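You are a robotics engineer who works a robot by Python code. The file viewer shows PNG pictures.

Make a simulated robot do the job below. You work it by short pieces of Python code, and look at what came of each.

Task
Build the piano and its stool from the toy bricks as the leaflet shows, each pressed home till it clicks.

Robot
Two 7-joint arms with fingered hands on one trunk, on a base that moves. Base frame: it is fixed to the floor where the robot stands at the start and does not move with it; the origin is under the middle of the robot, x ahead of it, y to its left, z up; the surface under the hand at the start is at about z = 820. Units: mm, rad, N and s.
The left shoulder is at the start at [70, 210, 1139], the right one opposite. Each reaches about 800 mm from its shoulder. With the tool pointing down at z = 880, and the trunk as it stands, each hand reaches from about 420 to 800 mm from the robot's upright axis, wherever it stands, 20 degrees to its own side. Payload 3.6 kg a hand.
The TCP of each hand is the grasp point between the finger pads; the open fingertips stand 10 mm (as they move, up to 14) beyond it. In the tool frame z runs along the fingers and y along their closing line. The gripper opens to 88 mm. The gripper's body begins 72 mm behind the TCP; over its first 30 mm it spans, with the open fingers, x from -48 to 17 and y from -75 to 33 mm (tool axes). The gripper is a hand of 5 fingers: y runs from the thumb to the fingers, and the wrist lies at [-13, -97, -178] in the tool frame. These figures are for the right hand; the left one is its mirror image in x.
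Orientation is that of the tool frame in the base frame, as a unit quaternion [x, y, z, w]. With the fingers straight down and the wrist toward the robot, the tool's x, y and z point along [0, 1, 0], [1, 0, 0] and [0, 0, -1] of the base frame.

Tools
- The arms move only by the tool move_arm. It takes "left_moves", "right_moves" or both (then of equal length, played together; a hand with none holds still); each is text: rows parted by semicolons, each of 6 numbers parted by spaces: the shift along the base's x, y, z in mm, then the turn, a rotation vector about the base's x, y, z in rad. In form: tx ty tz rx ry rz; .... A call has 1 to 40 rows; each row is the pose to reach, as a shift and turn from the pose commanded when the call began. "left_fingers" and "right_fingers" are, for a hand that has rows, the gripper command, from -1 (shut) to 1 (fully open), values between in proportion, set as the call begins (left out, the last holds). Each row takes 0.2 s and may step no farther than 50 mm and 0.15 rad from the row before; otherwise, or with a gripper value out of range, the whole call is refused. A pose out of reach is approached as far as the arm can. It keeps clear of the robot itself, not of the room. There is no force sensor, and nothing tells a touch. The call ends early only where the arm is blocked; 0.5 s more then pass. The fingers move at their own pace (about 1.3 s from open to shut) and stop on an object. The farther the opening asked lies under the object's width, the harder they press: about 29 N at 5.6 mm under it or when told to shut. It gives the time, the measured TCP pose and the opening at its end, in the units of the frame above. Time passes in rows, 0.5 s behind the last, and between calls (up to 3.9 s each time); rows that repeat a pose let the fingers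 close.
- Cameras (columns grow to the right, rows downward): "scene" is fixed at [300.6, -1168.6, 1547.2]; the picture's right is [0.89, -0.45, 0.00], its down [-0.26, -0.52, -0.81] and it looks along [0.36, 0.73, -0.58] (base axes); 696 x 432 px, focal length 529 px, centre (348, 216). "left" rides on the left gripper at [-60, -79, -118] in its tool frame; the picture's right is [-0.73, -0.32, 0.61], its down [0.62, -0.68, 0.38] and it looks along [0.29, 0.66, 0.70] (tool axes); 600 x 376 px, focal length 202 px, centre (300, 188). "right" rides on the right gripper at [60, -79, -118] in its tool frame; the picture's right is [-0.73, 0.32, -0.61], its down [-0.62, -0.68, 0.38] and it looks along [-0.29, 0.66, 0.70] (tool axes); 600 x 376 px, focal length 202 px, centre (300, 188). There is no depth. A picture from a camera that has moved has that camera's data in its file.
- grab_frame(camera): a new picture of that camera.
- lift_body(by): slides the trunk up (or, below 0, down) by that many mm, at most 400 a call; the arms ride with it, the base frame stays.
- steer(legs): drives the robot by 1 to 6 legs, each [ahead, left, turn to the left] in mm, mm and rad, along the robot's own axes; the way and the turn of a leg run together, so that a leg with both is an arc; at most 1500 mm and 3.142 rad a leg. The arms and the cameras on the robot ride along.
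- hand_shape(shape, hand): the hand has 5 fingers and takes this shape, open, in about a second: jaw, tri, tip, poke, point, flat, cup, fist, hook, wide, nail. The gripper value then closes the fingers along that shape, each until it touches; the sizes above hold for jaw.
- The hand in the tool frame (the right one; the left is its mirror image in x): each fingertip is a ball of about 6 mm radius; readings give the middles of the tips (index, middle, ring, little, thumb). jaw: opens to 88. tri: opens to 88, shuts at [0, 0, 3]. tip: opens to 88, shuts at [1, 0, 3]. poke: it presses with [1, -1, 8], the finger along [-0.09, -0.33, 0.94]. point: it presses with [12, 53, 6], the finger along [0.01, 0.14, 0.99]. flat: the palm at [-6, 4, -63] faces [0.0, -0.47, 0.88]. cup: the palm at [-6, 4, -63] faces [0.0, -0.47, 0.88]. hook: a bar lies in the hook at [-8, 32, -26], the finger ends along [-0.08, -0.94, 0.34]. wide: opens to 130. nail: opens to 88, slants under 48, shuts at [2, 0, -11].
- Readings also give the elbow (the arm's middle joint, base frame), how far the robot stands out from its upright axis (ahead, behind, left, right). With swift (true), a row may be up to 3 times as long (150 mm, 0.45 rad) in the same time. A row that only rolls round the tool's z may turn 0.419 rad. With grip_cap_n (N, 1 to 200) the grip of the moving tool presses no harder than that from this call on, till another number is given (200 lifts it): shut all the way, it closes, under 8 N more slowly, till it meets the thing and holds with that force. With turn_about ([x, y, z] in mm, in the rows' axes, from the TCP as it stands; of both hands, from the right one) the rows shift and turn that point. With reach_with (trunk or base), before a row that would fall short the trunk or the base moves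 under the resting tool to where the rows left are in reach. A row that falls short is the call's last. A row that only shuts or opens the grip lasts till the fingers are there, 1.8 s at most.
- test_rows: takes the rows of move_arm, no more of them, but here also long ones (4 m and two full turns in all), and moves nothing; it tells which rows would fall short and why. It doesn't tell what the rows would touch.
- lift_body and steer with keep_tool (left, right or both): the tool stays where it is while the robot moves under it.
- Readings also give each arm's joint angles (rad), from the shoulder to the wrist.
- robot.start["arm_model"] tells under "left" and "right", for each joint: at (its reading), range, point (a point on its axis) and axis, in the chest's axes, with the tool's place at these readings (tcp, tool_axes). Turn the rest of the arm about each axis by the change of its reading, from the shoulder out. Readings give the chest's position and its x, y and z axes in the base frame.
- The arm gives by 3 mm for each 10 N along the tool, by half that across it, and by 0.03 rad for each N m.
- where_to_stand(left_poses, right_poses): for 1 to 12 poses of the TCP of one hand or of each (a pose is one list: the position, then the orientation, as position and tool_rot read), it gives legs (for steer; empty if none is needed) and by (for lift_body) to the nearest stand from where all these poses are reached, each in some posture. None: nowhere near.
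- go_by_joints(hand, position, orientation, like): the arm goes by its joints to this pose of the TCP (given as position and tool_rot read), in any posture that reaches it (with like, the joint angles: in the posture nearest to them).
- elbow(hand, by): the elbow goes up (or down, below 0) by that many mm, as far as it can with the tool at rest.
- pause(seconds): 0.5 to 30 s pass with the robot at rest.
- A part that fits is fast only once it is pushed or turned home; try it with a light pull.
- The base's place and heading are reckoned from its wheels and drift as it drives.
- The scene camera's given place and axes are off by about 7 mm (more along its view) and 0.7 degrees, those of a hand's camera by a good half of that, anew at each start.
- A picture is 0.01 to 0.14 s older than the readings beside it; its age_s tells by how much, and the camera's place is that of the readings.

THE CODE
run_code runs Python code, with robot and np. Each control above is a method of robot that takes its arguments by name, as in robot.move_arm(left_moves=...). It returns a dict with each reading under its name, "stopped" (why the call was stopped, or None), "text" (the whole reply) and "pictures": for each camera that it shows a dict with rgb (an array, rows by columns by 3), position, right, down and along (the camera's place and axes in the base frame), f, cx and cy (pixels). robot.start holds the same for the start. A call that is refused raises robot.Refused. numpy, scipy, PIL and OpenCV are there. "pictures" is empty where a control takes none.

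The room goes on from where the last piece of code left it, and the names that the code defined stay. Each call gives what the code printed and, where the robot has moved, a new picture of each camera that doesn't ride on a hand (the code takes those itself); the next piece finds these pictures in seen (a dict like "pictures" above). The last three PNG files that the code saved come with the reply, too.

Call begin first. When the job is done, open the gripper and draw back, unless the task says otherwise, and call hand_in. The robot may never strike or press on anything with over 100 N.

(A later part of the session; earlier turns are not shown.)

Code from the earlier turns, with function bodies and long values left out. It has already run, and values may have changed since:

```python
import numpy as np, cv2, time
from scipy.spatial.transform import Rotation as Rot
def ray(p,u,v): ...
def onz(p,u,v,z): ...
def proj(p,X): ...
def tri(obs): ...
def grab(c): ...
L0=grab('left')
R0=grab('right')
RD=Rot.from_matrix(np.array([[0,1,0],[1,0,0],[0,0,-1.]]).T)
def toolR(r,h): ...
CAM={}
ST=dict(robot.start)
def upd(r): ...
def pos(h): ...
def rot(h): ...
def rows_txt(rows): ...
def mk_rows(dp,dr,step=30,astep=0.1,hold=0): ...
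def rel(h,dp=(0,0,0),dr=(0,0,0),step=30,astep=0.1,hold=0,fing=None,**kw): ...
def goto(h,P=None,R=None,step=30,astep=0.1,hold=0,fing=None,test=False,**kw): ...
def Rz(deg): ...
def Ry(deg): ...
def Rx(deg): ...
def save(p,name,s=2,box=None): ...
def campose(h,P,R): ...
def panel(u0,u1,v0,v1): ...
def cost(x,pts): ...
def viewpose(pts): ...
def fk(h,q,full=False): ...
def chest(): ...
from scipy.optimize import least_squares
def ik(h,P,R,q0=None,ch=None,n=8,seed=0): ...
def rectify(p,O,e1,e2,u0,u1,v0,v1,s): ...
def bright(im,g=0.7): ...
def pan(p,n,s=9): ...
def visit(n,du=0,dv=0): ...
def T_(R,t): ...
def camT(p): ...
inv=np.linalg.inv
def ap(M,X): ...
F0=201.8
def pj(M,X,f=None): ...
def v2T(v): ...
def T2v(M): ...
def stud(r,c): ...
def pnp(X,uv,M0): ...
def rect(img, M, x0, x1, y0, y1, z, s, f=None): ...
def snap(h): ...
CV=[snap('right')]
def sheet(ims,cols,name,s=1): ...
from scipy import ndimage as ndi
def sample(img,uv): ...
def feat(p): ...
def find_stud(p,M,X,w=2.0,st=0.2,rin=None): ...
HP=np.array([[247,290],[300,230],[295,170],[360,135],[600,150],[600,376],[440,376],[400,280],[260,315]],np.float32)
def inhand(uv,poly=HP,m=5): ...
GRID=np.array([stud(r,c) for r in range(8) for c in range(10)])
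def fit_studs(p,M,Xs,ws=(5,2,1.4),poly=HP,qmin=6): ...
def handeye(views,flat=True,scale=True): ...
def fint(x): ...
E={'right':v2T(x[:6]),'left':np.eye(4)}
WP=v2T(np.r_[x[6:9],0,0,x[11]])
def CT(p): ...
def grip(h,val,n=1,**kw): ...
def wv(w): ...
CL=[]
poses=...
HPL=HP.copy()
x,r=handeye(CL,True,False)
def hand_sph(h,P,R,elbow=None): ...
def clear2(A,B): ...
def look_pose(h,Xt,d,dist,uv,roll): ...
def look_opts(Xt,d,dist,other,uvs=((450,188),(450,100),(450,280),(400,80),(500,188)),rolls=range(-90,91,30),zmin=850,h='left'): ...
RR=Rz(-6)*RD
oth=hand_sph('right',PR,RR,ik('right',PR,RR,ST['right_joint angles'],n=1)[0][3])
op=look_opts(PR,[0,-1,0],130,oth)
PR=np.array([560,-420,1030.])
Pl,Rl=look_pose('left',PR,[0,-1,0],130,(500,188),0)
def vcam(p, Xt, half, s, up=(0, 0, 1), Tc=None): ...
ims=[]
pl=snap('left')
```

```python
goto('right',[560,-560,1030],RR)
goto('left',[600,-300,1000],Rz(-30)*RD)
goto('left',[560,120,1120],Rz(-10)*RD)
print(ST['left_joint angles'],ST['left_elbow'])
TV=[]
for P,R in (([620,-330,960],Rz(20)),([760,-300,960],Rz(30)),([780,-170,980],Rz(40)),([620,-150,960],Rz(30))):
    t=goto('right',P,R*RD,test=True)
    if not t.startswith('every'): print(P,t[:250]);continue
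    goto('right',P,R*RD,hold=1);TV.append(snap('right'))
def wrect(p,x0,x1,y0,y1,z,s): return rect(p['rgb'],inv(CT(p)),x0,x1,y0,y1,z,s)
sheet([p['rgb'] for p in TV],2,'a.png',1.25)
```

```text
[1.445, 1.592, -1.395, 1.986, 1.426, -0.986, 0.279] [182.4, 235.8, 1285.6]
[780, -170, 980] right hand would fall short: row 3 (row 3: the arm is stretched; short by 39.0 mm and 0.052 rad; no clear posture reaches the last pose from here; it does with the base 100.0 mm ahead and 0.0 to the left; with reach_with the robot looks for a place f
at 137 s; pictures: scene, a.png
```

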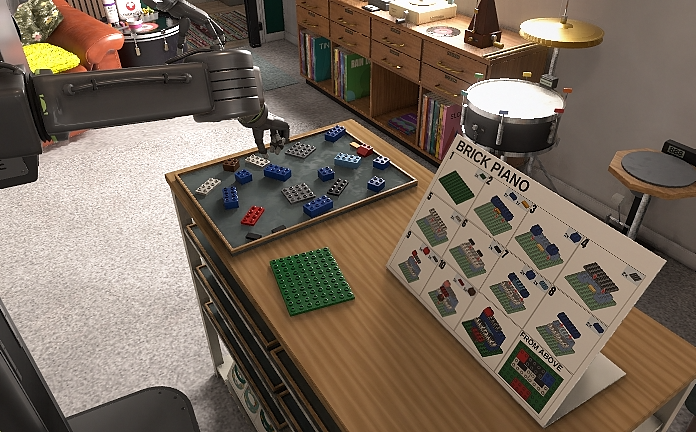

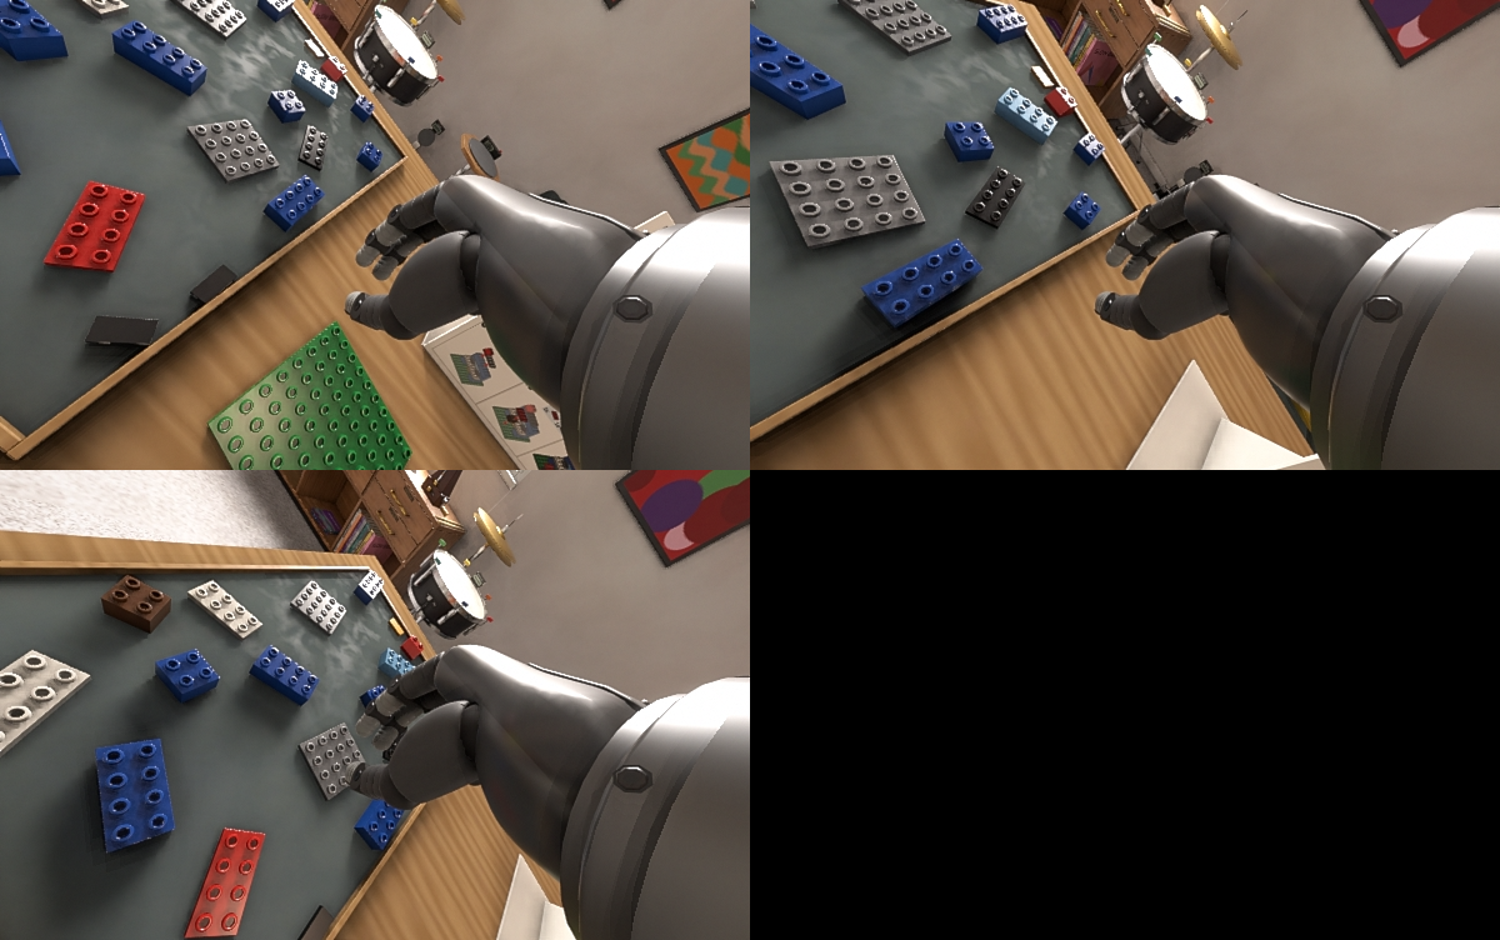

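```python
R0=dict(R0);R0['T']=camT(R0);R0['hand']='right'
L0=dict(L0);L0['T']=camT(L0);L0['hand']='left'
def gridmap(p,x0,x1,y0,y1,z,s,g=50):
    A=bright(wrect(p,x0,x1,y0,y1,z,s),0.8).copy()
    for x in range(int(np.ceil(x0/g))*g,int(x1),g):
        cv2.line(A,(0,int((x1-x)*s)),(A.shape[1],int((x1-x)*s)),(255,255,0),1);cv2.putText(A,str(x),(2,int((x1-x)*s)-3),0,.5,(255,255,0),1)
    for y in range(int(np.ceil(y0/g))*g,int(y1),g):
        cv2.line(A,(int((y1-y)*s),0),(int((y1-y)*s),A.shape[0]),(255,255,0),1);cv2.putText(A,str(y),(int((y1-y)*s)+2,14),0,.5,(255,255,0),1)
    return A
save(gridmap(R0,420,1000,-330,150,833,2.2),'a.png',1)
```

```text
at 137 s; pictures: a.png
```

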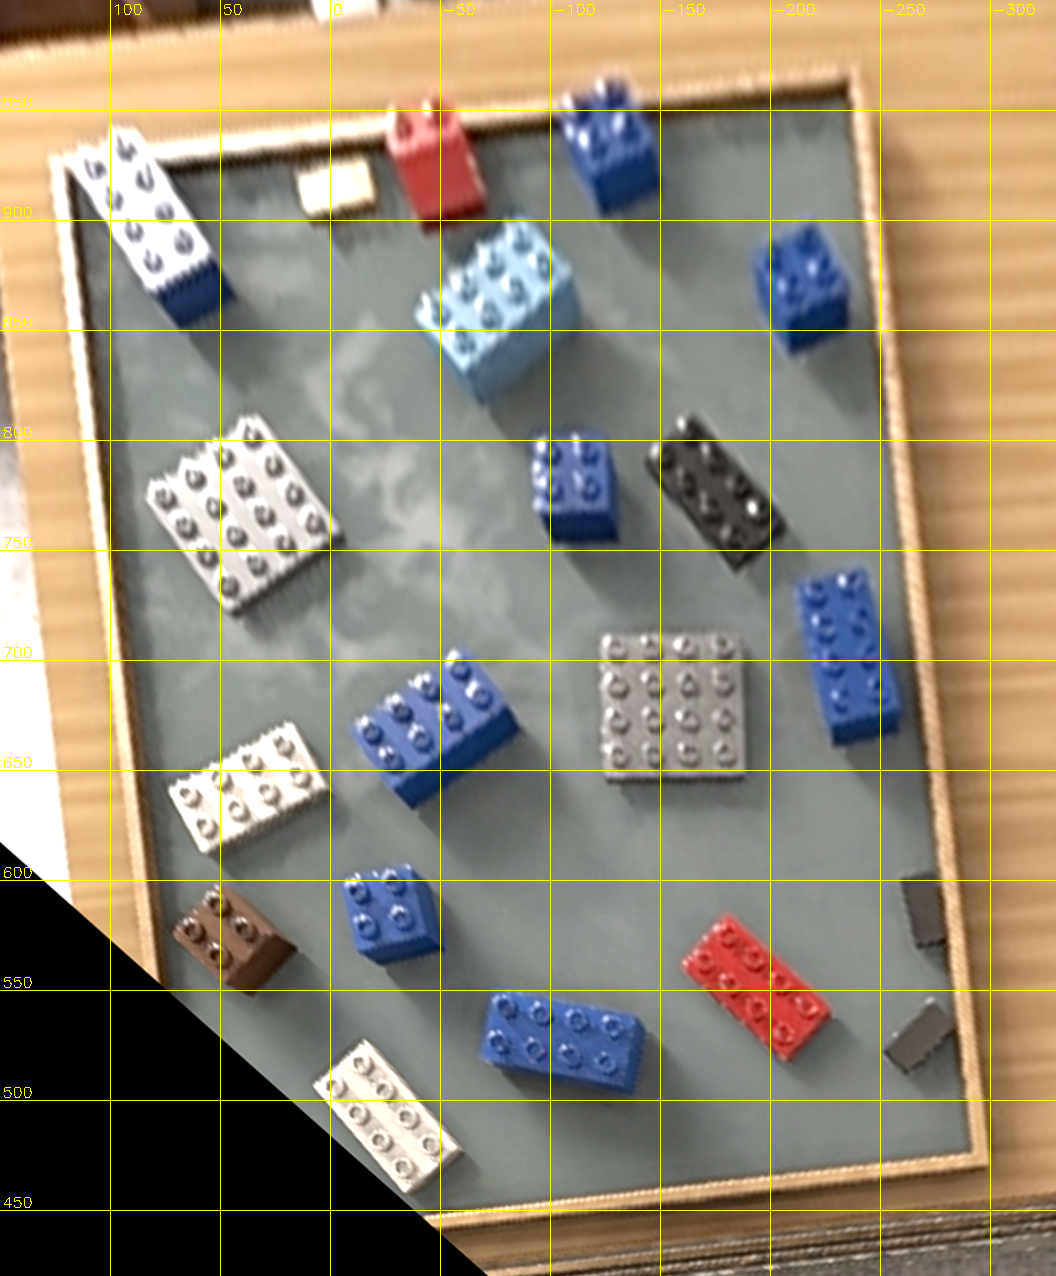

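```python
SH=3.4;GAP=0.1
class Piece:
    def __init__(s,name,nx,ny,h,kind='brick'):
        s.name=name;s.nx=nx;s.ny=ny;s.h=h;s.kind=kind;s.W=None;s.B=None
        a=nx*8-GAP;b=ny*8-GAP;s.a=a;s.b=b
        prof=[(-a,0),(a,0),(a,h),(-a,h)] if kind!='slope' else [(-a,0),(a,0),(a,h),(0,h),(-a,3.6)]
        n=len(prof)
        s.V=np.array([[x,y,z] for y in(-b,b) for x,z in prof],float)
        N=[];D=[]
        for i in range(n):
            p=np.array(prof[i]);q=np.array(prof[(i+1)%n]);t=(q-p)/np.linalg.norm(q-p)
            N.append([t[1],0,-t[0]]);D.append(t[1]*p[0]-t[0]*p[1])
        N+=[[0,-1,0],[0,1,0]];D+=[b,b];s.N=np.array(N,float);s.D=np.array(D)
        s.edges=[(i,i+n,(i-1)%n,i) for i in range(n)]+[(i,(i+1)%n,i,n) for i in range(n)]+[(i+n,(i+1)%n+n,i,n+1) for i in range(n)]
        s.st=np.array([[(i-(nx-1)/2)*16,(j-(ny-1)/2)*16,h] for i in range(nx) for j in range(ny) if kind!='tile' and (kind!='slope' or i==1)]).reshape(-1,3)
    def studs(s): return s.st+[0,0,SH]
    def hits(s,o,X,pad=0.0,studs=True):
        # is segment o->X (own frame) blocked?
        d=X-o;num=(s.D+pad)-s.N@o;den=d@s.N.T
        with np.errstate(all='ignore'): t=num/den
        t0=np.where(den<0,t,-1e9).max(1);t1=np.where(den>0,t,1e9).min(1)
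        L=np.linalg.norm(d,axis=1)
        h=(t1-t0>0)&(t0<1-0.6/L)&(t1>0)&((np.minimum(t1,1)-t0)*L>0.3)
        if studs and len(s.st):
            for zz in (0.8,SH*.6,SH-.05):
                with np.errstate(all='ignore'): t=(s.h+zz-o[2])/d[:,2]
                P=o+d*t[:,None];ok=(t>0)&(t<1-0.6/L)
                h|=ok&(np.linalg.norm(P[:,None,:2]-s.st[None,:,:2],axis=-1).min(1)<5.6)
        return h
def tool_in_cam(h): return inv(T_(CAM[h][1],CAM[h][0])@E[h])
def hand_caps(p):
    t=p['tips'];w=abs(t[0,1]-t[4,1])/2;sg=1 if p['hand']=='right' else -1
    caps=[]
    if p['shape']=='nail':
        caps+=[(t[4],t[4]+[0,-17,-2],7),(t[4]+[0,-17,-2],np.array([0,-w-8,-40]),9)]
        caps+=[(t[0],t[0]+[0,16,-4],7),(t[0]+[0,16,-4],t[0]+[0,26,-22],8),(t[0]+[0,26,-22],np.array([0,25,-65]),10)]
    else:
        caps+=[(t[4],t[4]+[0,-7,-15],7),(t[4]+[0,-7,-15],np.array([0,-w*.6-16,-38]),8.5)]
        for i in ((0,1) if p['shape']=='tri' else (0,1,2) if p['shape']=='jaw' else (0,)):
            caps+=[(t[i],t[i]+[0,7,-13],7),(t[i]+[0,7,-13],t[i]+[0,10,-36],7.5),(t[i]+[0,10,-36],np.array([t[i,0],25,-68]),10)]
    caps+=[(np.array([-1*sg,-w*.5-16,-50]),np.array([-6*sg,-22,-68]),15),(np.array([-15*sg,5,-70]),np.array([-15*sg,-30,-100]),32)]
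    for i in(2,3): caps.append((t[i],t[i]+[0,20,15],9)) if p['shape']!='jaw' else None
    return caps
def seg_seg(o,X,a,b):
    ts=np.linspace(0,1,7);C=a+(b-a)*ts[:,None];d=X-o
    t=np.clip(((C-o)@d.T)/(d*d).sum(1),0,1)
    return np.linalg.norm(o+t[...,None]*d-C[:,None],axis=-1).min(0)
def occl(p,Xc,occ,hand=True):
    # Xc: points in camera frame; occ: list of (piece, cam<-piece)
    h=np.zeros(len(Xc),bool)
    for q,M in occ:
        Mi=inv(M);h|=q.hits(Mi[:3,3],ap(Mi,Xc),0.5)
    if hand and 'tips' in p:
        Mt=tool_in_cam(p['hand'])
        for a,b,r in hand_caps(p): h|=seg_seg(np.zeros(3),Xc,ap(Mt,a),ap(Mt,b))<r
    for a,b,r in p.get('caps',[]): h|=seg_seg(np.zeros(3),Xc,a,b)<r
    return h
def vis_edges(p,pc,M,occ=(),ds=1.5,skip=None):
    o=inv(M)[:3,3];fr=pc.N@o-pc.D
    X=[];Tn=[];ID=[]
    for k,(i,j,f1,f2) in enumerate(pc.edges):
        if max(fr[f1],fr[f2])<=0 or (skip and skip(pc.V[i],pc.V[j])):continue
        a,b=pc.V[i],pc.V[j];L=np.linalg.norm(b-a);t=(b-a)/L
        for u in np.arange(1.2,L-1.19,ds): X.append(a+t*u);Tn.append(t);ID.append(k)
    X=np.array(X);Tn=np.array(Tn);ID=np.array(ID)
    Xc=ap(M,X);uv=pj(M,X)
    ok=(Xc[:,2]>10)&(uv>3).all(1)&(uv<[597,373]).all(1)&~pc.hits(o,X,-0.2)&~occl(p,Xc,occ)
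    return X[ok],Tn[ok],ID[ok]
def meas_edges(p,pc,M,occ=(),w=3,gmin=4,skip=None):
    X,Tn,ID=vis_edges(p,pc,M,occ,skip=skip)
    if not len(X): return np.zeros((0,3)),np.zeros((0,2)),np.zeros(0),np.zeros(0)
    uv=pj(M,X);t=pj(M,X+Tn*.1)-uv;t/=np.linalg.norm(t,axis=1,keepdims=True);n=np.c_[-t[:,1],t[:,0]]
    s=np.arange(-w-1,w+1.01,.25)
    G=uv[:,None,None]+n[:,None,None]*s[None,:,None,None]+t[:,None,None]*np.array([-1.2,-.6,0,.6,1.2])[None,None,:,None]
    I=sample(p['rgb'].astype(np.float32),G).mean(2)
    g=np.linalg.norm(ndi.gaussian_filter1d(I,2.0,axis=1,order=1,mode='nearest'),axis=-1)*4
    pk=(g[:,1:-1]>=g[:,:-2])&(g[:,1:-1]>g[:,2:])&(abs(s[1:-1])<=w)
    sc=np.where(pk,g[:,1:-1]**.7*np.exp(-.5*(s[1:-1]/(w*.7))**2),0);k=sc.argmax(1)+1;ii=np.arange(len(X))
    a,b,c=g[ii,k-1],g[ii,k],g[ii,k+1];off=s[k]+.25*(a-c)/(2*(a-2*b+c)-1e-9)
    ok=(sc.max(1)>0)&(b>gmin)
    return X[ok],n[ok],((uv*n).sum(1)+off)[ok],np.clip(b[ok]/15,.3,1)
def vis_studs(p,pc,M,occ=()):
    S=pc.studs()
    if not len(S) or inv(M)[2,3]<pc.h+15:return S[:0]
    ring=np.array([[0,0,0],[3.2,0,0],[-3.2,0,0],[0,3.2,0],[0,-3.2,0]])
    A=(S[:,None]+ring).reshape(-1,3);Xc=ap(M,A);uv=pj(M,A)
    bad=(occl(p,Xc,occ)|(Xc[:,2]<10)|(uv<3).any(1)|(uv>[597,373]).any(1)).reshape(-1,5).any(1)
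    return S[~bad]
def meas_studs(p,pc,M,occ=(),w=2,qmin=4):
    XX=[];UU=[]
    for X in vis_studs(p,pc,M,occ):
        uv,q=find_stud(p,M,X,w,w/7)
        if uv is not None and q>qmin:XX.append(X);UU.append(uv)
    return np.array(XX).reshape(-1,3),np.array(UU).reshape(-1,2)
def fit(pc,A0,views,sig=(20,20,20,.5,.5,.5),ws=(5,3,2,1.5),prior=None,use_edges=True,skip=None,verbose=False):
    # views: list of (pic, C (cam<-frame), occ [(piece, frame<-piece)]); A0: frame<-piece
    A=A0.copy();Pr=A0 if prior is None else prior;sig=np.array(sig,float)
    for w in ws:
        ms=[]
        for p,C,occ in views:
            M=C@A;oc=[(q,C@B) for q,B in occ];sc=ap(M,[0,0,0])[2]/F0
            ms.append((C,meas_edges(p,pc,M,oc,w,skip=skip) if use_edges else None,meas_studs(p,pc,M,oc,min(5,max(1.4,w*sc)))))
        def res(v):
            An=A@v2T(v);r=[]
            for C,e,s in ms:
                M=C@An
                if e is not None and len(e[0]): r.append(((pj(M,e[0])*e[1]).sum(1)-e[2])*e[3]/0.5)
                if len(s[0]): r.append((pj(M,s[0])-s[1]).ravel()/0.15)
            return np.concatenate(r) if r else np.zeros(0)
        k=max(1,w/1.5)
        def f(v):
            r=res(v);return np.r_[np.sign(r)*k*np.sqrt(np.log1p((r/k)**2)),T2v(inv(Pr)@A@v2T(v))/sig]
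        o=least_squares(f,np.zeros(6),x_scale=[1,1,1,.03,.03,.03],max_nfev=30)
        rr=res(o.x);A=A@v2T(o.x)
    info=dict(ne=sum(len(m[1][0]) for m in ms if m[1] is not None),ns=sum(len(m[2][0]) for m in ms),inl=round(float((abs(rr)<1.5).mean()),2) if len(rr) else 0,sd=np.sqrt(np.diag(inv(o.jac.T@o.jac+1e-9*np.eye(6))))*[1,1,1,57,57,57],cost=o.cost)
    return A,info
def overlay(p,items,Xc,half=45,s=7,up=None,gam=0.7,occ=None):
    # items: [(piece, cam<-piece, colour)], Xc centre in the camera frame
    up=CT(p)[:3,:3].T@[0,0,1] if up is None else up
    im=bright(vcam(p,np.array(Xc,float),half,s,up,np.eye(4)),gam).copy()
    hx,hy=(half,half) if np.isscalar(half) else half
    D=np.linalg.norm(Xc);d=Xc/D;r=np.cross(d,up);r/=np.linalg.norm(r);u=np.cross(r,d)
    def vp(Y): Y=Y*(D/(Y@d))[:,None];return np.c_[(Y@r+hx)*s,(hy-Y@u)*s]
    for pc,M,col in items:
        oc=[(q,N) for q,N,_ in items if q is not pc]
        X=vis_edges(p,pc,M,oc,ds=2)[0] if pc.nx<8 else np.zeros((0,3))
        for q in vp(ap(M,X)): cv2.circle(im,(int(q[0]*8),int(q[1]*8)),8,col,-1,cv2.LINE_AA,3)
        for q in vp(ap(M,vis_studs(p,pc,M,oc))): cv2.circle(im,(int(q[0]*8),int(q[1]*8)),14,col,-1,cv2.LINE_AA,3)
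    return im
def show(A): v=T2v(A);e=Rot.from_matrix(A[:3,:3]).as_euler('xyz',degrees=True);return '[%.2f %.2f %.2f | %.2f %.2f %.2f]'%(*v[:3],*e)
PC={}
def add(name,nx,ny,h,kind,x,y,yaw,zs):
    q=Piece(name,nx,ny,h,kind);c=CT(R0)[:3,3];X=np.array([x,y,833.]);X=c+(X-c)*(zs+ZT-c[2])/(833-c[2])
    q.W=T_(Rz(yaw),[X[0],X[1],ZT]);PC[name]=q
ZT=824
for a in [('B1',2,4,19.2,'brick',528,-101,-10),('B2',2,4,19.2,'brick',677,-43,36),('B3',2,4,19.2,'brick',709,-234,-78),('B4',2,4,19.2,'brick',907,87,-60),
 ('b1',2,2,19.2,'brick',589,-23,13),('b2',2,2,19.2,'brick',786,-108,0),('b3',2,2,19.2,'brick',948,-122,20),('b4',2,2,19.2,'brick',880,-212,25),
 ('LB',2,4,19.2,'brick',867,-72,38),('BR',2,2,19.2,'brick',577,50,45),('G1',4,4,6.4,'plate',681,-154,0),('G2',4,4,6.4,'plate',769,41,36),
 ('W1',2,4,6.4,'plate',643,39,28),('W2',2,4,6.4,'plate',494,-24,-50),('K',2,4,6.4,'plate',778,-173,-53),('RP',2,4,6.4,'plate',553,-193,-45),
 ('Y',1,2,6.4,'tile',916,-2,7),('T1',1,2,6.4,'tile',588,-270,-75),('T2',1,2,6.4,'tile',530,-268,42),('SL',2,2,19.2,'slope',938,-42,15)]:
    add(*a,a[3]+(SH if a[4]!='tile' else 0))
t0=time.time();ims=[]
for n,vs in (('B1',[2]),('RP',[0,2]),('G1',[0,1,2]),('B3',[0,1]),('b2',[0,1]),('K',[0,1])):
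    q=PC[n];A,inf=fit(q,q.W,[(TV[i],inv(CT(TV[i])),[]) for i in vs],sig=(20,20,3,.01,.01,.5),ws=(9,6,3,2,1.5))
    print(n,show(q.W),show(A),inf);q.W=A
    v=TV[vs[0]];M=inv(CT(v))@A;ims.append(overlay(v,[(q,M,(255,255,0))],ap(M,[0,0,10]),45,5))
sheet(ims,3,'a.png');print(time.time()-t0)
```

```text
B1 [524.12 -105.74 824.00 | 0.00 0.00 -10.00] [524.00 -107.33 829.15 | -0.06 0.52 -10.76] {'ne': 166, 'ns': 8, 'inl': 0.99, 'sd': array([0.148, 0.075, 0.278, 0.235, 0.415, 0.074]), 'cost': np.float64(19.333641854474383)}
RP [552.73 -193.11 824.00 | 0.00 0.00 -45.00] [550.41 -192.64 828.18 | 0.37 0.29 -42.14] {'ne': 341, 'ns': 16, 'inl': 0.88, 'sd': array([0.038, 0.052, 0.097, 0.224, 0.29 , 0.078]), 'cost': np.float64(103.62178151341247)}
G1 [680.49 -154.18 824.00 | 0.00 0.00 0.00] [678.07 -154.27 827.70 | -0.29 -0.49 1.23] {'ne': 612, 'ns': 29, 'inl': 0.87, 'sd': array([0.035, 0.05 , 0.081, 0.158, 0.15 , 0.072]), 'cost': np.float64(136.32347599677303)}
B3 [699.42 -234.55 824.00 | 0.00 0.00 -78.00] [696.44 -235.58 827.12 | -0.29 0.29 -75.93] {'ne': 423, 'ns': 16, 'inl': 0.69, 'sd': array([0.082, 0.071, 0.166, 0.185, 0.24 , 0.098]), 'cost': np.float64(186.93486524819662)}
b2 [774.00 -112.52 824.00 | 0.00 0.00 0.00] [772.27 -112.96 826.65 | 0.13 -0.20 2.06] {'ne': 290, 'ns': 7, 'inl': 0.78, 'sd': array([0.173, 0.233, 0.28 , 0.353, 0.318, 0.341]), 'cost': np.float64(92.16197168569445)}
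K [777.31 -173.15 824.00 | 0.00 0.00 -53.00] [777.07 -174.17 826.17 | 0.12 0.04 -48.58] {'ne': 317, 'ns': 10, 'inl': 0.88, 'sd': array([0.069, 0.219, 0.288, 0.276, 0.404, 0.138]), 'cost': np.float64(84.03698894139914)}
7.09144401550293
at 137 s; pictures: a.png
```

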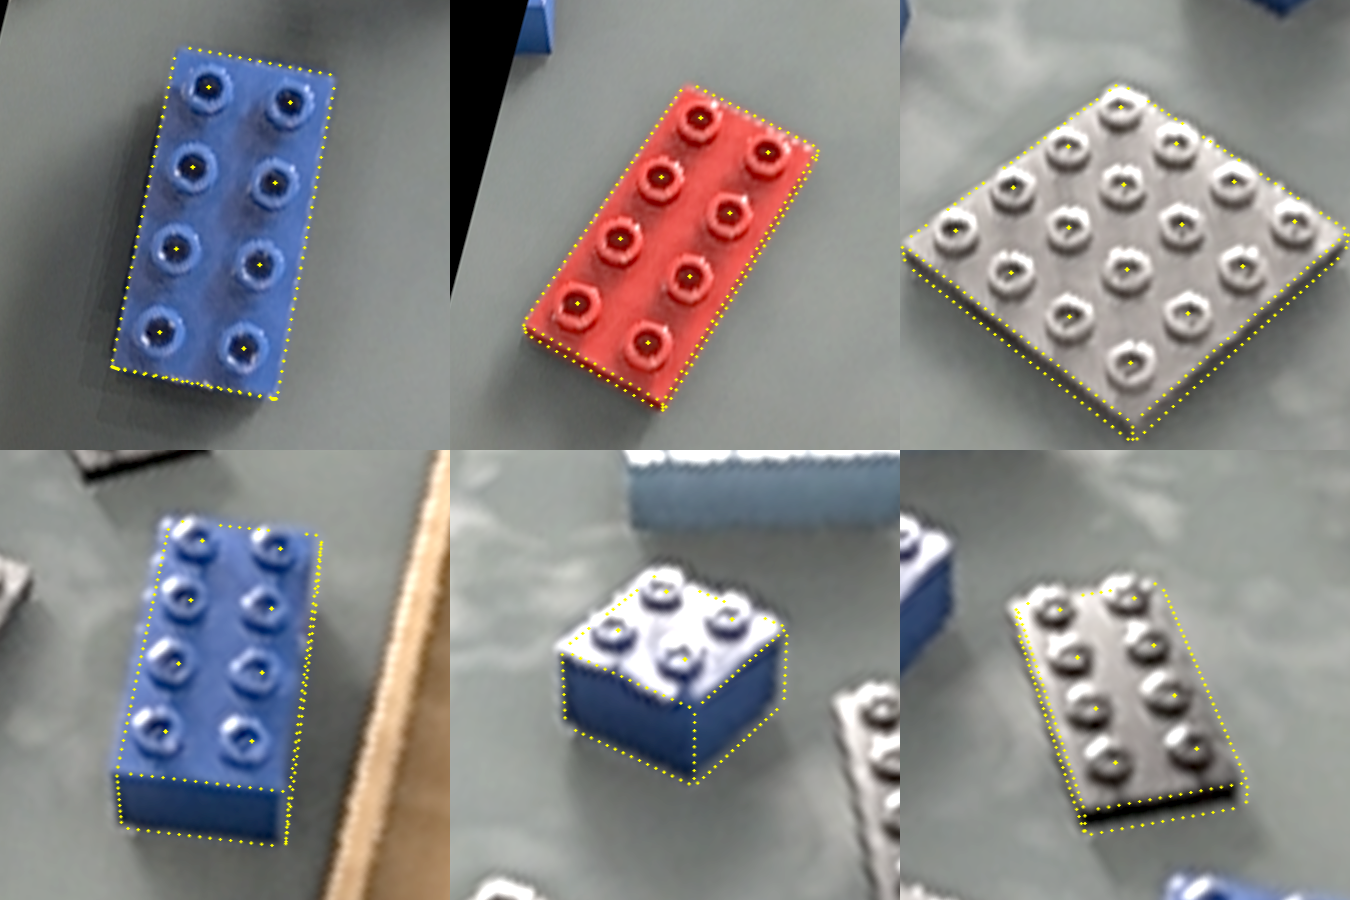

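```python
ZT=828
for q in PC.values(): q.W[2,3]=ZT
def dims(q,v,W=None):
    C=inv(CT(v));A,inf=fit(q,q.W if W is None else W,[(v,C,[])],sig=(20,20,3,.02,.02,.5),ws=(9,6,3,2,1.5));M=C@A
    e=meas_edges(v,q,M,(),2);s=meas_studs(v,q,M,(),1.5)
    def f(x):
        Mn=M@v2T(x[:6]);X=e[0].copy();X[:,2]=q.h-(q.h-X[:,2])*(q.h+x[6])/q.h;X[:,0]*=(q.a+x[8])/q.a;X[:,1]*=(q.b+x[8])/q.b
        return np.r_[((pj(Mn,X)*e[1]).sum(1)-e[2])*e[3]/.5,(pj(Mn,s[0]+[0,0,x[7]])-s[1]).ravel()/.15,x[6:]/3,x[3:5]/.004]
    o=least_squares(f,np.zeros(9),loss='cauchy',x_scale='jac')
    print(q.name,'h %.2f SH %.2f half-gap %.2f'%(q.h+o.x[6],SH+o.x[7],GAP-o.x[8]),np.sqrt(np.diag(inv(o.jac.T@o.jac)))[6:],show(A))
for n,i in(('G1',0),('G1',1),('G1',2),('RP',0),('RP',2),('B3',1),('B3',0),('B2',0),('B2',2),('b1',2),('BR',2),('b2',1),('W1',2),('LB',1)): dims(PC[n],TV[i])
BP=Piece('base',8,10,6.4,'plate');BP.W=WP@T_(np.eye(3),[0,0,-6.4-SH])
for i in(1,5,8,9):dims(BP,CV[i])
```

```text
G1 h 5.97 SH 4.23 half-gap 0.14 [0.267 0.156 0.106] [677.28 -155.02 828.80 | -0.21 -0.18 1.16]
G1 h 5.97 SH 4.16 half-gap 0.08 [0.339 0.137 0.055] [678.10 -156.42 828.40 | -0.64 0.03 1.26]
G1 h 5.75 SH 4.13 half-gap -0.16 [0.295 0.216 0.121] [677.37 -154.21 828.88 | 0.63 0.29 1.51]
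RP h 3.89 SH 4.09 half-gap 0.09 [0.674 0.211 0.067] [550.36 -191.93 826.63 | 0.75 1.02 -42.10]
RP h 0.10 SH 4.46 half-gap 0.26 [0.537 0.371 0.075] [550.84 -192.78 827.30 | 0.26 1.33 -41.99]
B3 h 19.10 SH 3.89 half-gap 0.07 [1.101 0.352 0.078] [696.34 -236.06 828.19 | -0.43 -0.05 -75.93]
B3 h 18.53 SH 4.26 half-gap 0.03 [0.457 0.299 0.148] [695.29 -234.29 829.38 | 0.33 1.28 -75.95]
B2 h 19.22 SH 4.34 half-gap 0.10 [0.191 0.165 0.116] [665.04 -48.08 826.71 | 0.32 -1.06 36.29]
B2 h 20.27 SH 4.01 half-gap 0.20 [0.405 0.266 0.147] [671.77 -44.48 817.47 | 0.60 -4.22 36.57]
b1 h 19.30 SH 4.16 half-gap 0.17 [0.509 0.274 0.132] [580.90 -29.73 827.68 | 0.27 -0.36 13.56]
BR h 19.12 SH 4.36 half-gap 0.20 [0.346 0.212 0.174] [569.88 42.75 825.62 | 0.68 -0.43 46.19]
b2 h 19.01 SH 4.12 half-gap 0.17 [0.373 0.224 0.178] [772.40 -113.20 826.24 | -0.08 -0.19 2.08]
W1 h 6.24 SH 4.20 half-gap 0.02 [0.261 0.177 0.119] [640.17 38.60 828.03 | 0.16 -0.87 28.57]
LB h 18.35 SH 4.36 half-gap 0.12 [0.296 0.232 0.234] [852.05 -79.03 827.37 | -0.17 -1.76 41.51]
base h 6.40 SH 5.21 half-gap 0.06 [3.    0.135 0.045] [587.03 -439.90 818.91 | -0.50 0.19 -5.92]
base h 6.40 SH 5.16 half-gap -0.15 [3.    0.189 0.065] [586.99 -441.05 820.23 | -0.19 0.08 -6.09]
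base h 6.40 SH 4.73 half-gap 0.05 [3.    0.123 0.044] [587.16 -439.01 819.29 | 0.38 0.59 -5.92]
base h 7.05 SH 4.38 half-gap 0.29 [0.215 0.089 0.033] [586.42 -439.15 818.86 | 0.06 0.08 -6.01]
at 137 s; pictures: none, as the robot has not moved
```

```python
SH=4.3
BP.W=WP@T_(np.eye(3),[0,0,-6.4-SH])
for P,yaw in (([916,-2,838],7),([916,-2,838],97),([925,-127,840],20),([885,80,840],30),([852,-79,840],40)):
    print(P,yaw,robot.where_to_stand(right_poses=[list(P)+list((Rz(yaw)*RD).as_quat())])['text'])
goto('left',[480,250,1120],Rz(30)*RD)
a=snap('left')
goto('left',[430,250,1120],Rz(-30)*RD)
b=snap('left')
sheet([a['rgb'],b['rgb']],2,'a.png',1.3)
```

```text
[916, -2, 838] 7 legs: [[75.0, 75.0, 0.0], [0.0, 0.0, 1.047]]
by: -200.0
[916, -2, 838] 97 legs: [[600.0, 750.0, 0.0]]
by: 0.0
[925, -127, 840] 20 legs: [[75.0, 75.0, 0.0], [0.0, 0.0, 1.047]]
by: -200.0
[885, 80, 840] 30 legs: [[225.0, 675.0, 0.0]]
by: -100.0
[852, -79, 840] 40 legs: [[75.0, 0.0, 0.0], [0.0, 0.0, 1.047]]
by: -100.0
at 141 s; pictures: scene, a.png
```

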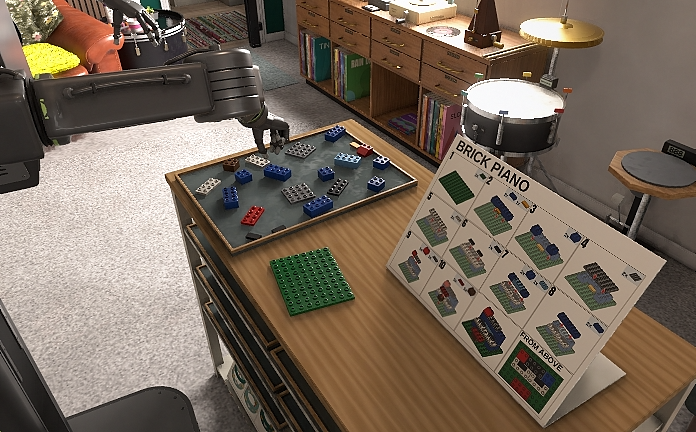

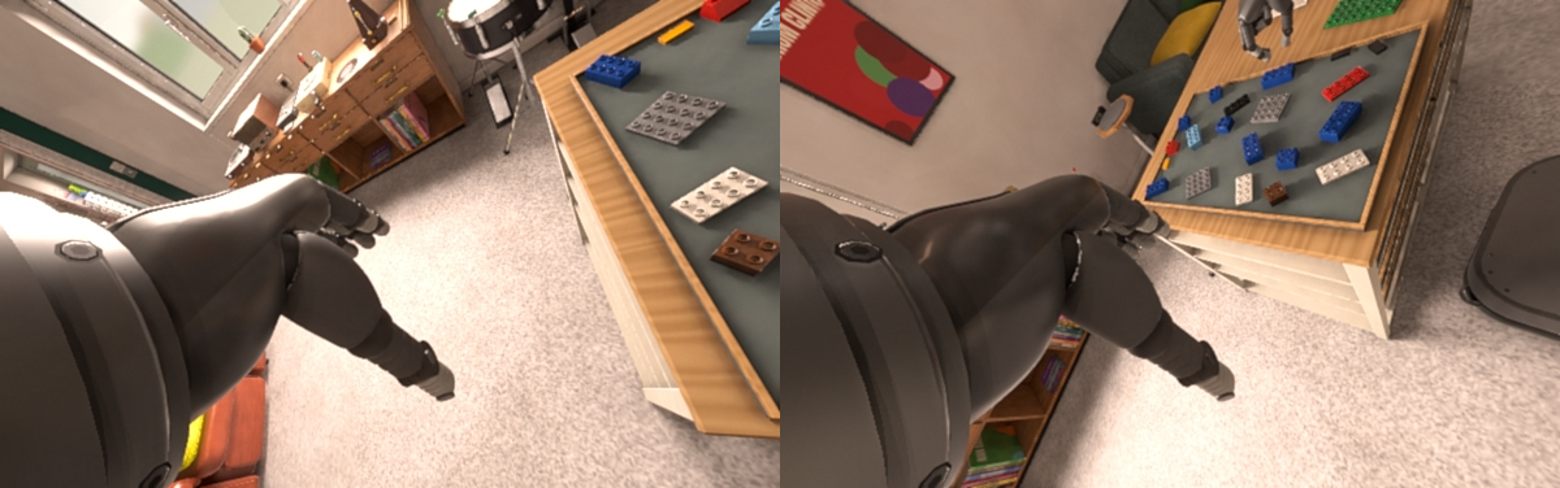

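```python
def onz2(p,u,v,z):
    T=CT(p);d=T[:3,:3]@[(u-300)/F0,(v-188)/F0,1];return T[:3,3]+d*(z-T[2,3])/d[2]
for n,(p,u,v,z) in dict(tablecorner=(b,1371-780,265,820),leg=(b,1390-780,337,0),leg2=(b,1245-780,288,0),tc2=(a,533,79,820),tc1=(a,698,432,820),side1=(a,466,124,0),side2=(a,345,192,0),drumfoot=(a,506,153,0),sofa=(a,266,370,0),sofa2=(a,262,480,0),side3=(b,1087-780,345,0),side4=(b,1000-780,480,0),basefront=(b,1490-780,215,200),basefront2=(b,1490-780,215,300),basecorner=(b,1472-780,290,200),baseleft=(b,1555-780,328,200)).items():
    print(n,onz2(p,u/1.3,v/1.3,z).round())
print(ST['robot x, y, heading'],ST['stands out'])
```

```text
tablecorner [408. 112. 820.]
leg [414.  93.   0.]
leg2 [986. 156.   0.]
tc2 [988. 180. 820.]
tc1 [412. 114. 820.]
side1 [1966.  637.    0.]
side2 [1854. 1804.    0.]
drumfoot [1589.  414.    0.]
sofa [ 331. 2381.    0.]
sofa2 [-285. 2088.    0.]
side3 [1889. 1027.    0.]
side4 [2027. 2202.    0.]
basefront [ 315. -316.  200.]
basefront2 [ 317. -262.  300.]
basecorner [290. -89. 200.]
baseleft [150. -54. 200.]
[88.7, -279.1, -0.01] [579.0, 267.0, 645.0, 271.0]
at 141 s; pictures: none, as the robot has not moved
```

```python
def chest_at(x,y,hd,z): return np.array([x+3,y,z]),Rz(hd).as_matrix()
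tests=[([916,-2,838],7),([916,-2,838],97),([916,-2,900],50),([925,-127,840],20),([885,80,840],30),([852,-79,840],40),([590,-439,840],-6),([590,-439,840],84),([524,-107,840],-10),([494,-24,840],40)]
for st in((100,-60,45,1150),(100,-60,50,1230),(100,-150,45,1200)):
    print(st,[(float(o[0]),float(o[1])) for o in [ik('right',P,Rz(y)*RD,ST['right_joint angles'],ch=chest_at(*st),n=1)[0] for P,y in tests]])
```

```text
(100, -60, 45, 1150) [(0.0, 0.54), (48.5, 0.16), (0.0, 0.53), (0.0, 0.73), (0.0, 0.63), (0.0, 0.79), (0.0, 0.14), (0.0, 0.31), (45.3, 0.0), (42.5, 0.0)]
(100, -60, 50, 1230) [(0.0, 0.7), (58.7, 0.16), (0.1, 0.66), (0.0, 0.76), (0.0, 0.77), (0.0, 1.01), (0.0, 0.14), (0.0, 0.11), (22.4, 0.0), (0.0, 0.03)]
(100, -150, 45, 1200) [(0.1, 0.34), (71.2, 0.16), (0.8, 0.2), (0.0, 0.74), (3.9, 0.17), (0.0, 0.82), (0.0, 0.33), (0.0, 0.57), (29.5, 0.0), (0.1, 0.05)]
at 141 s; pictures: none, as the robot has not moved
```

```python
def drive(x,y,hd):
    x0,y0,h0=ST['robot x, y, heading'];d=Rot.from_euler('z',-h0).apply([x-x0,y-y0,0]);dh=np.radians(hd)-h0
    legs=[]
    if np.hypot(d[0],d[1])>3:legs.append([float(d[0]),float(d[1]),0])
    if abs(dh)>.01:legs.append([0,0,float(dh)])
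    upd(robot.steer(legs=legs));print('base',ST['robot x, y, heading'])
goto('left',[420,50,1150],Rz(-10)*RD)
goto('right',[600,-400,1050],Rz(0)*RD)
drive(95,-60,48)
upd(robot.lift_body(by=1210-ST['chest position'][2]))
print(pos('right'),pos('left'))
print(goto('right',[900,-30,900],Rz(7)*RD,test=True)[:300])
```

```text
off target [-0.1 17.5 -2.9] clock: 143.4
left_position: [419.9, 67.5, 1147.1]
left_tool_rot: [0.775, 0.632, -0.001, 0.002]
left_grip_width: 87.9
left_shape: jaw
left_fingertips: [[-4.4, 49.1, 2.3], [9.5, 49.2, 2.4], [22.8, 50.0, -0.5], [36.5, 48.7, -15.8], [0.1, -50.0, 1.5]]
left_joint angles: [1.412, 1.997, -1.227, 2.513, 1.5
base [91.4, -68.6, 0.816]
[530.5 228.4 977.7] [  68.   413.2 1077.5]
every row is in reach
right fingertips at the last pose, as now bent (base frame): [[913.0, -20.0, 898.0], [915.0, -34.0, 898.0], [897.0, -50.0, 947.0], [897.0, -60.0, 953.0], [885.0, -30.0, 899.0]]
at 152 s; pictures: scene
```

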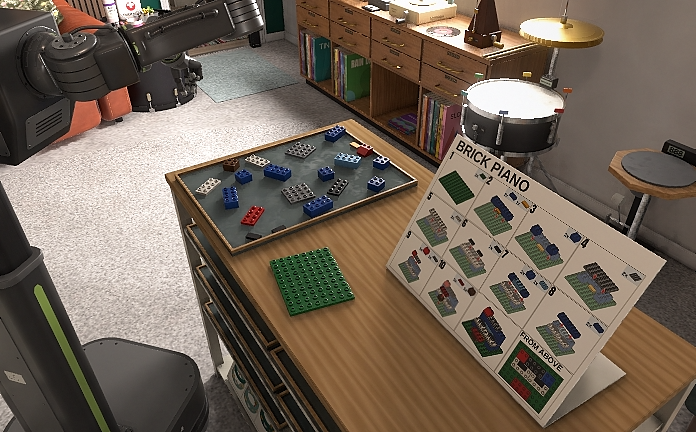

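```python
goto('right',[890,-40,900],Rz(7)*RD,hold=1);v1=snap('right')
goto('right',[920,-20,880],Rz(25)*RD,hold=1);v2=snap('right')
print(ST['right_joint angles'],ST['right_elbow'])
sheet([v1['rgb'],v2['rgb']],2,'a.png',1.3)
sheet([gridmap(v,860,970,-90,50,834.4,5,20) for v in(v1,v2)],2,'b.png')
```

```text
[1.417, 1.026, -1.957, 0.846, 1.684, -0.497, 0.293] [593.9, -199.4, 1173.2]
at 158 s; pictures: scene, a.png, b.png
```

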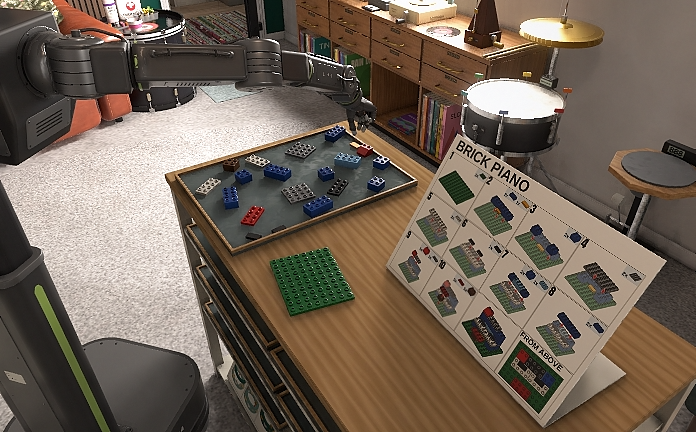

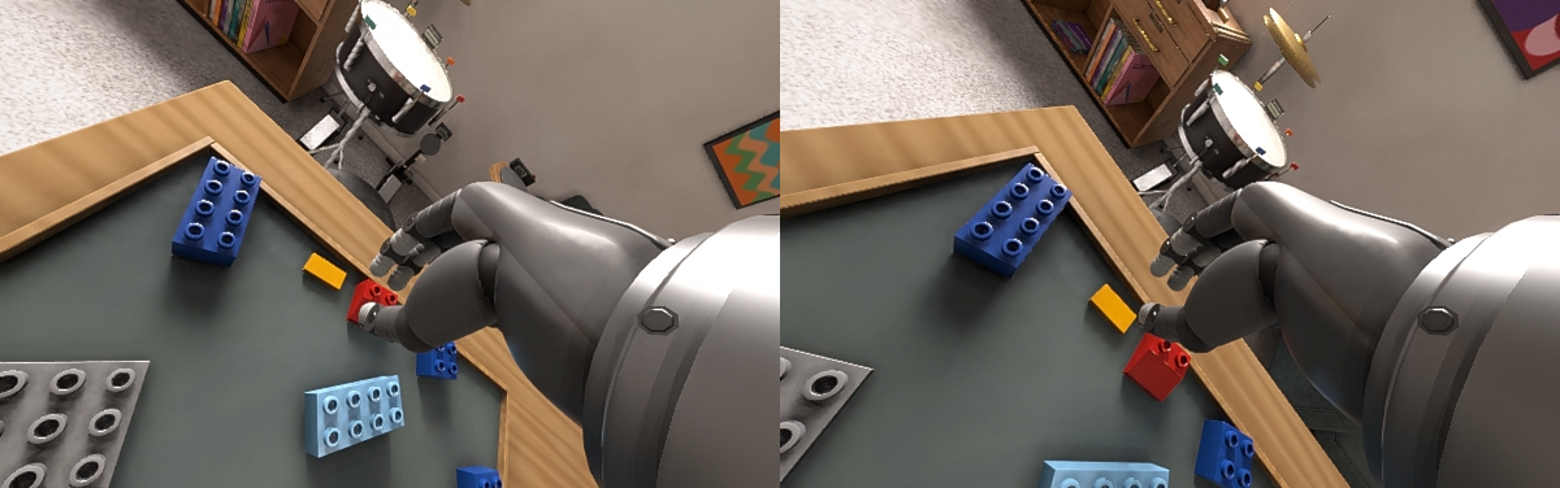

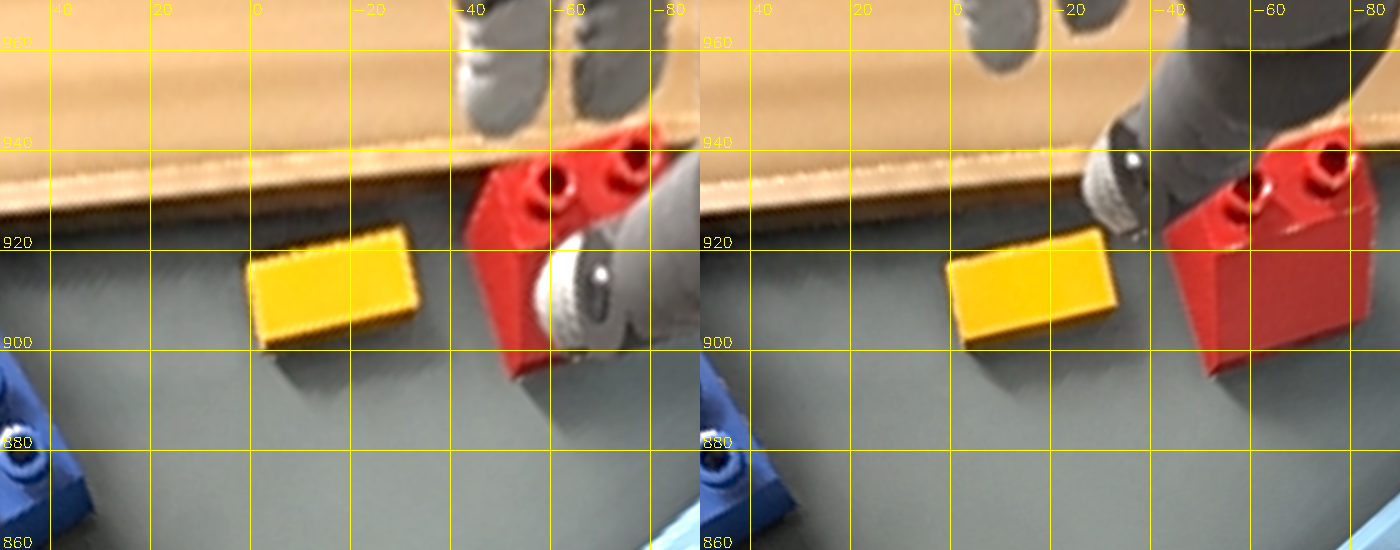

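```python
def coarse(pc,W,views,rng=20,st=2.0,yaws=(0,),occ=()):
    # brute-force search in x,y,yaw on edge strength
    best=None
    g=np.arange(-rng,rng+.1,st);dx,dy=[a.ravel() for a in np.meshgrid(g,g)]
    for yw in yaws:
        A=W@T_(Rz(yw),[0,0,0]);tot=np.zeros(len(dx))
        for p,C in views:
            if 'gx' not in p:
                I=ndi.gaussian_filter(p['rgb'].astype(np.float32),(1.2,1.2,0));p['gx']=np.ascontiguousarray(np.gradient(I,axis=1));p['gy']=np.ascontiguousarray(np.gradient(I,axis=0))
            X,Tn,_=vis_edges(p,pc,C@A,(),ds=3)
            if not len(X):continue
            Xw=ap(A,X);Tw=Tn@A[:3,:3].T
            uv=pj(C,Xw[None]+np.c_[dx,dy,0*dx][:,None]);t=pj(C,Xw+Tw*.1)-pj(C,Xw);t/=np.linalg.norm(t,axis=1,keepdims=True)
            gx=sample(p['gx'],uv);gy=sample(p['gy'],uv)
            gn=np.linalg.norm(gx*-t[:,1,None]+gy*t[:,0,None],axis=-1);gt=np.linalg.norm(gx*t[:,0,None]+gy*t[:,1,None],axis=-1)
            tot+=np.tanh(np.maximum(gn-gt,0)/8).mean(1)
        k=tot.argmax()
        if best is None or tot[k]>best[0]:
            B=A.copy();B[0,3]+=dx[k];B[1,3]+=dy[k];best=(tot[k]/len(views),B)
    return best[1],best[0]
def locate(n,vs,rng=20,yaws=(-8,-4,0,4,8),W=None,zs=1.5):
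    q=PC[n];W=(q.W if W is None else W).copy();yaw=Rot.from_matrix(W[:3,:3]).as_euler('xyz',degrees=True)[2];W=T_(Rz(yaw),[W[0,3],W[1,3],ZT])
    A,sc=coarse(q,W,[(v,inv(CT(v))) for v in vs],rng,1.5,yaws)
    A,inf=fit(q,A,[(v,inv(CT(v)),[]) for v in vs],sig=(10,10,zs,.003,.003,.3),ws=(3,2,1.5))
    print(n,show(A),'sc %.2f'%sc,inf['ne'],inf['ns'],inf['inl'],inf['sd'][:3]);q.W=A
    return A
def ov(n,v,half=40,s=5,A=None):
    q=PC[n];M=inv(CT(v))@(q.W if A is None else A);return overlay(v,[(q,M,(255,0,255))],ap(M,[0,0,q.h/2]),half,s)
for n in('B4','LB','SL','Y'):
    W=PC[n].W.copy()
    for v in(v1,v2):locate(n,[v],22,W=W)
    locate(n,[v1,v2],3,(0,))
sheet([ov(n,v2) for n in('B4','SL','Y')],3,'a.png')
def cdict(p): T=CT(p);return dict(position=T[:3,3],right=T[:3,0],down=T[:3,1],along=T[:3,2],f=F0,cx=300,cy=188)
print(tri([(cdict(v1),211/1.3,143/1.3),(cdict(v2),(1033-780)/1.3,152/1.3)]))
```

```text
B4 [890.03 61.83 826.41 | 0.13 -0.04 -58.96] sc 0.78 158 8 0.99 [0.06  0.155 0.241]
B4 [890.42 62.24 825.73 | 0.21 0.24 -58.93] sc 0.80 211 8 0.91 [0.054 0.124 0.195]
B4 [890.32 62.12 825.93 | 0.24 0.18 -58.93] sc 0.81 369 16 0.94 [0.045 0.095 0.138]
LB [850.81 -93.69 825.92 | -0.24 -0.03 41.49] sc 0.88 209 8 0.9 [0.064 0.162 0.251]
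LB [850.47 -92.02 828.47 | 0.01 -0.45 41.14] sc 0.87 117 0 0.97 [0.143 0.373 0.897]
LB [850.75 -93.06 826.72 | -0.14 -0.17 41.29] sc 0.89 326 8 0.87 [0.058 0.148 0.235]
SL [918.86 -65.43 825.29 | -0.04 -0.03 19.91] sc 0.65 100 1 0.81 [0.385 0.418 0.801]
SL [919.02 -65.51 823.99 | -0.06 -0.06 18.14] sc 0.75 135 2 0.78 [0.211 0.256 0.463]
SL [919.46 -65.75 823.70 | -0.03 -0.00 18.22] sc 0.72 235 3 0.81 [0.193 0.233 0.434]
Y [913.43 -16.65 827.57 | -0.02 -0.05 13.16] sc 0.88 93 0 0.91 [0.462 0.236 0.851]
Y [914.41 -16.48 825.89 | -0.02 -0.05 12.99] sc 0.92 96 0 0.95 [0.358 0.163 0.709]
Y [914.14 -16.57 826.39 | -0.04 -0.09 13.06] sc 0.90 190 0 0.91 [0.307 0.14  0.591]
(array([918.573, 102.169, 841.63 ]), [np.float64(0.5002194891031194), np.float64(0.5002194891034929)])
at 158 s; pictures: a.png
```

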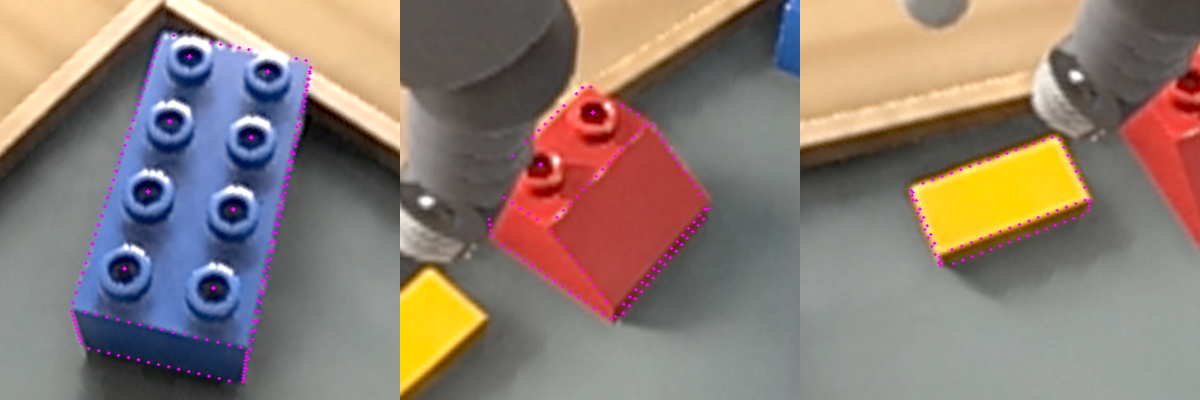

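```python
ZT=826
def yawof(A): return Rot.from_matrix(A[:3,:3]).as_euler('xyz',degrees=True)[2]
def toolT(p): return CT(p)@tool_in_cam(p['hand'])
q=PC['Y'];yw=yawof(q.W);R=Rz(yw)*RD;f=Rz(yw).apply([1,0,0])
grip('right',wv(32),2)
P=np.r_[q.W[:2,3],ZT+6.4+9]-f*22
goto('right',P+[0,0,12],R,hold=2);v=snap('right')
locate('Y',[v],4,(0,),zs=.3);Tt=toolT(v)
print(show(Tt),pos('right'),v['tips'][:2])
P=np.r_[q.W[:2,3],ZT+6.4+9]-f*22
rel('right',P+[0,0,-1.5]-Tt[:3,3],step=4,hold=1);a=snap('right');print(pos('right'),show(toolT(a)))
rel('right',-f*30,step=4,hold=1);b=snap('right');print(pos('right'))
rel('right',[0,0,25],step=10,hold=1);c=snap('right')
def crop(p,s=3): return cv2.resize(p['rgb'][150:300,220:380],None,fx=s,fy=s,interpolation=cv2.INTER_CUBIC)
sheet([crop(x) for x in(a,b,c)],3,'a.png')
```

```text
Y [915.08 -16.95 826.06 | 0.02 -0.05 12.85] sc 0.83 80 0 0.89 [0.211 0.143 0.282]
[893.14 -23.23 852.49 | -179.62 -0.01 103.40] [893.  -23.4 851.6] [[ 7.  21.5  3.7]
 [-7.6 22.   2.6]]
[891.8 -19.5 843.9] [893.28 -20.09 842.23 | -179.94 -0.01 103.39]
[863.5 -26.9 839. ]
at 164 s; pictures: scene, a.png
```

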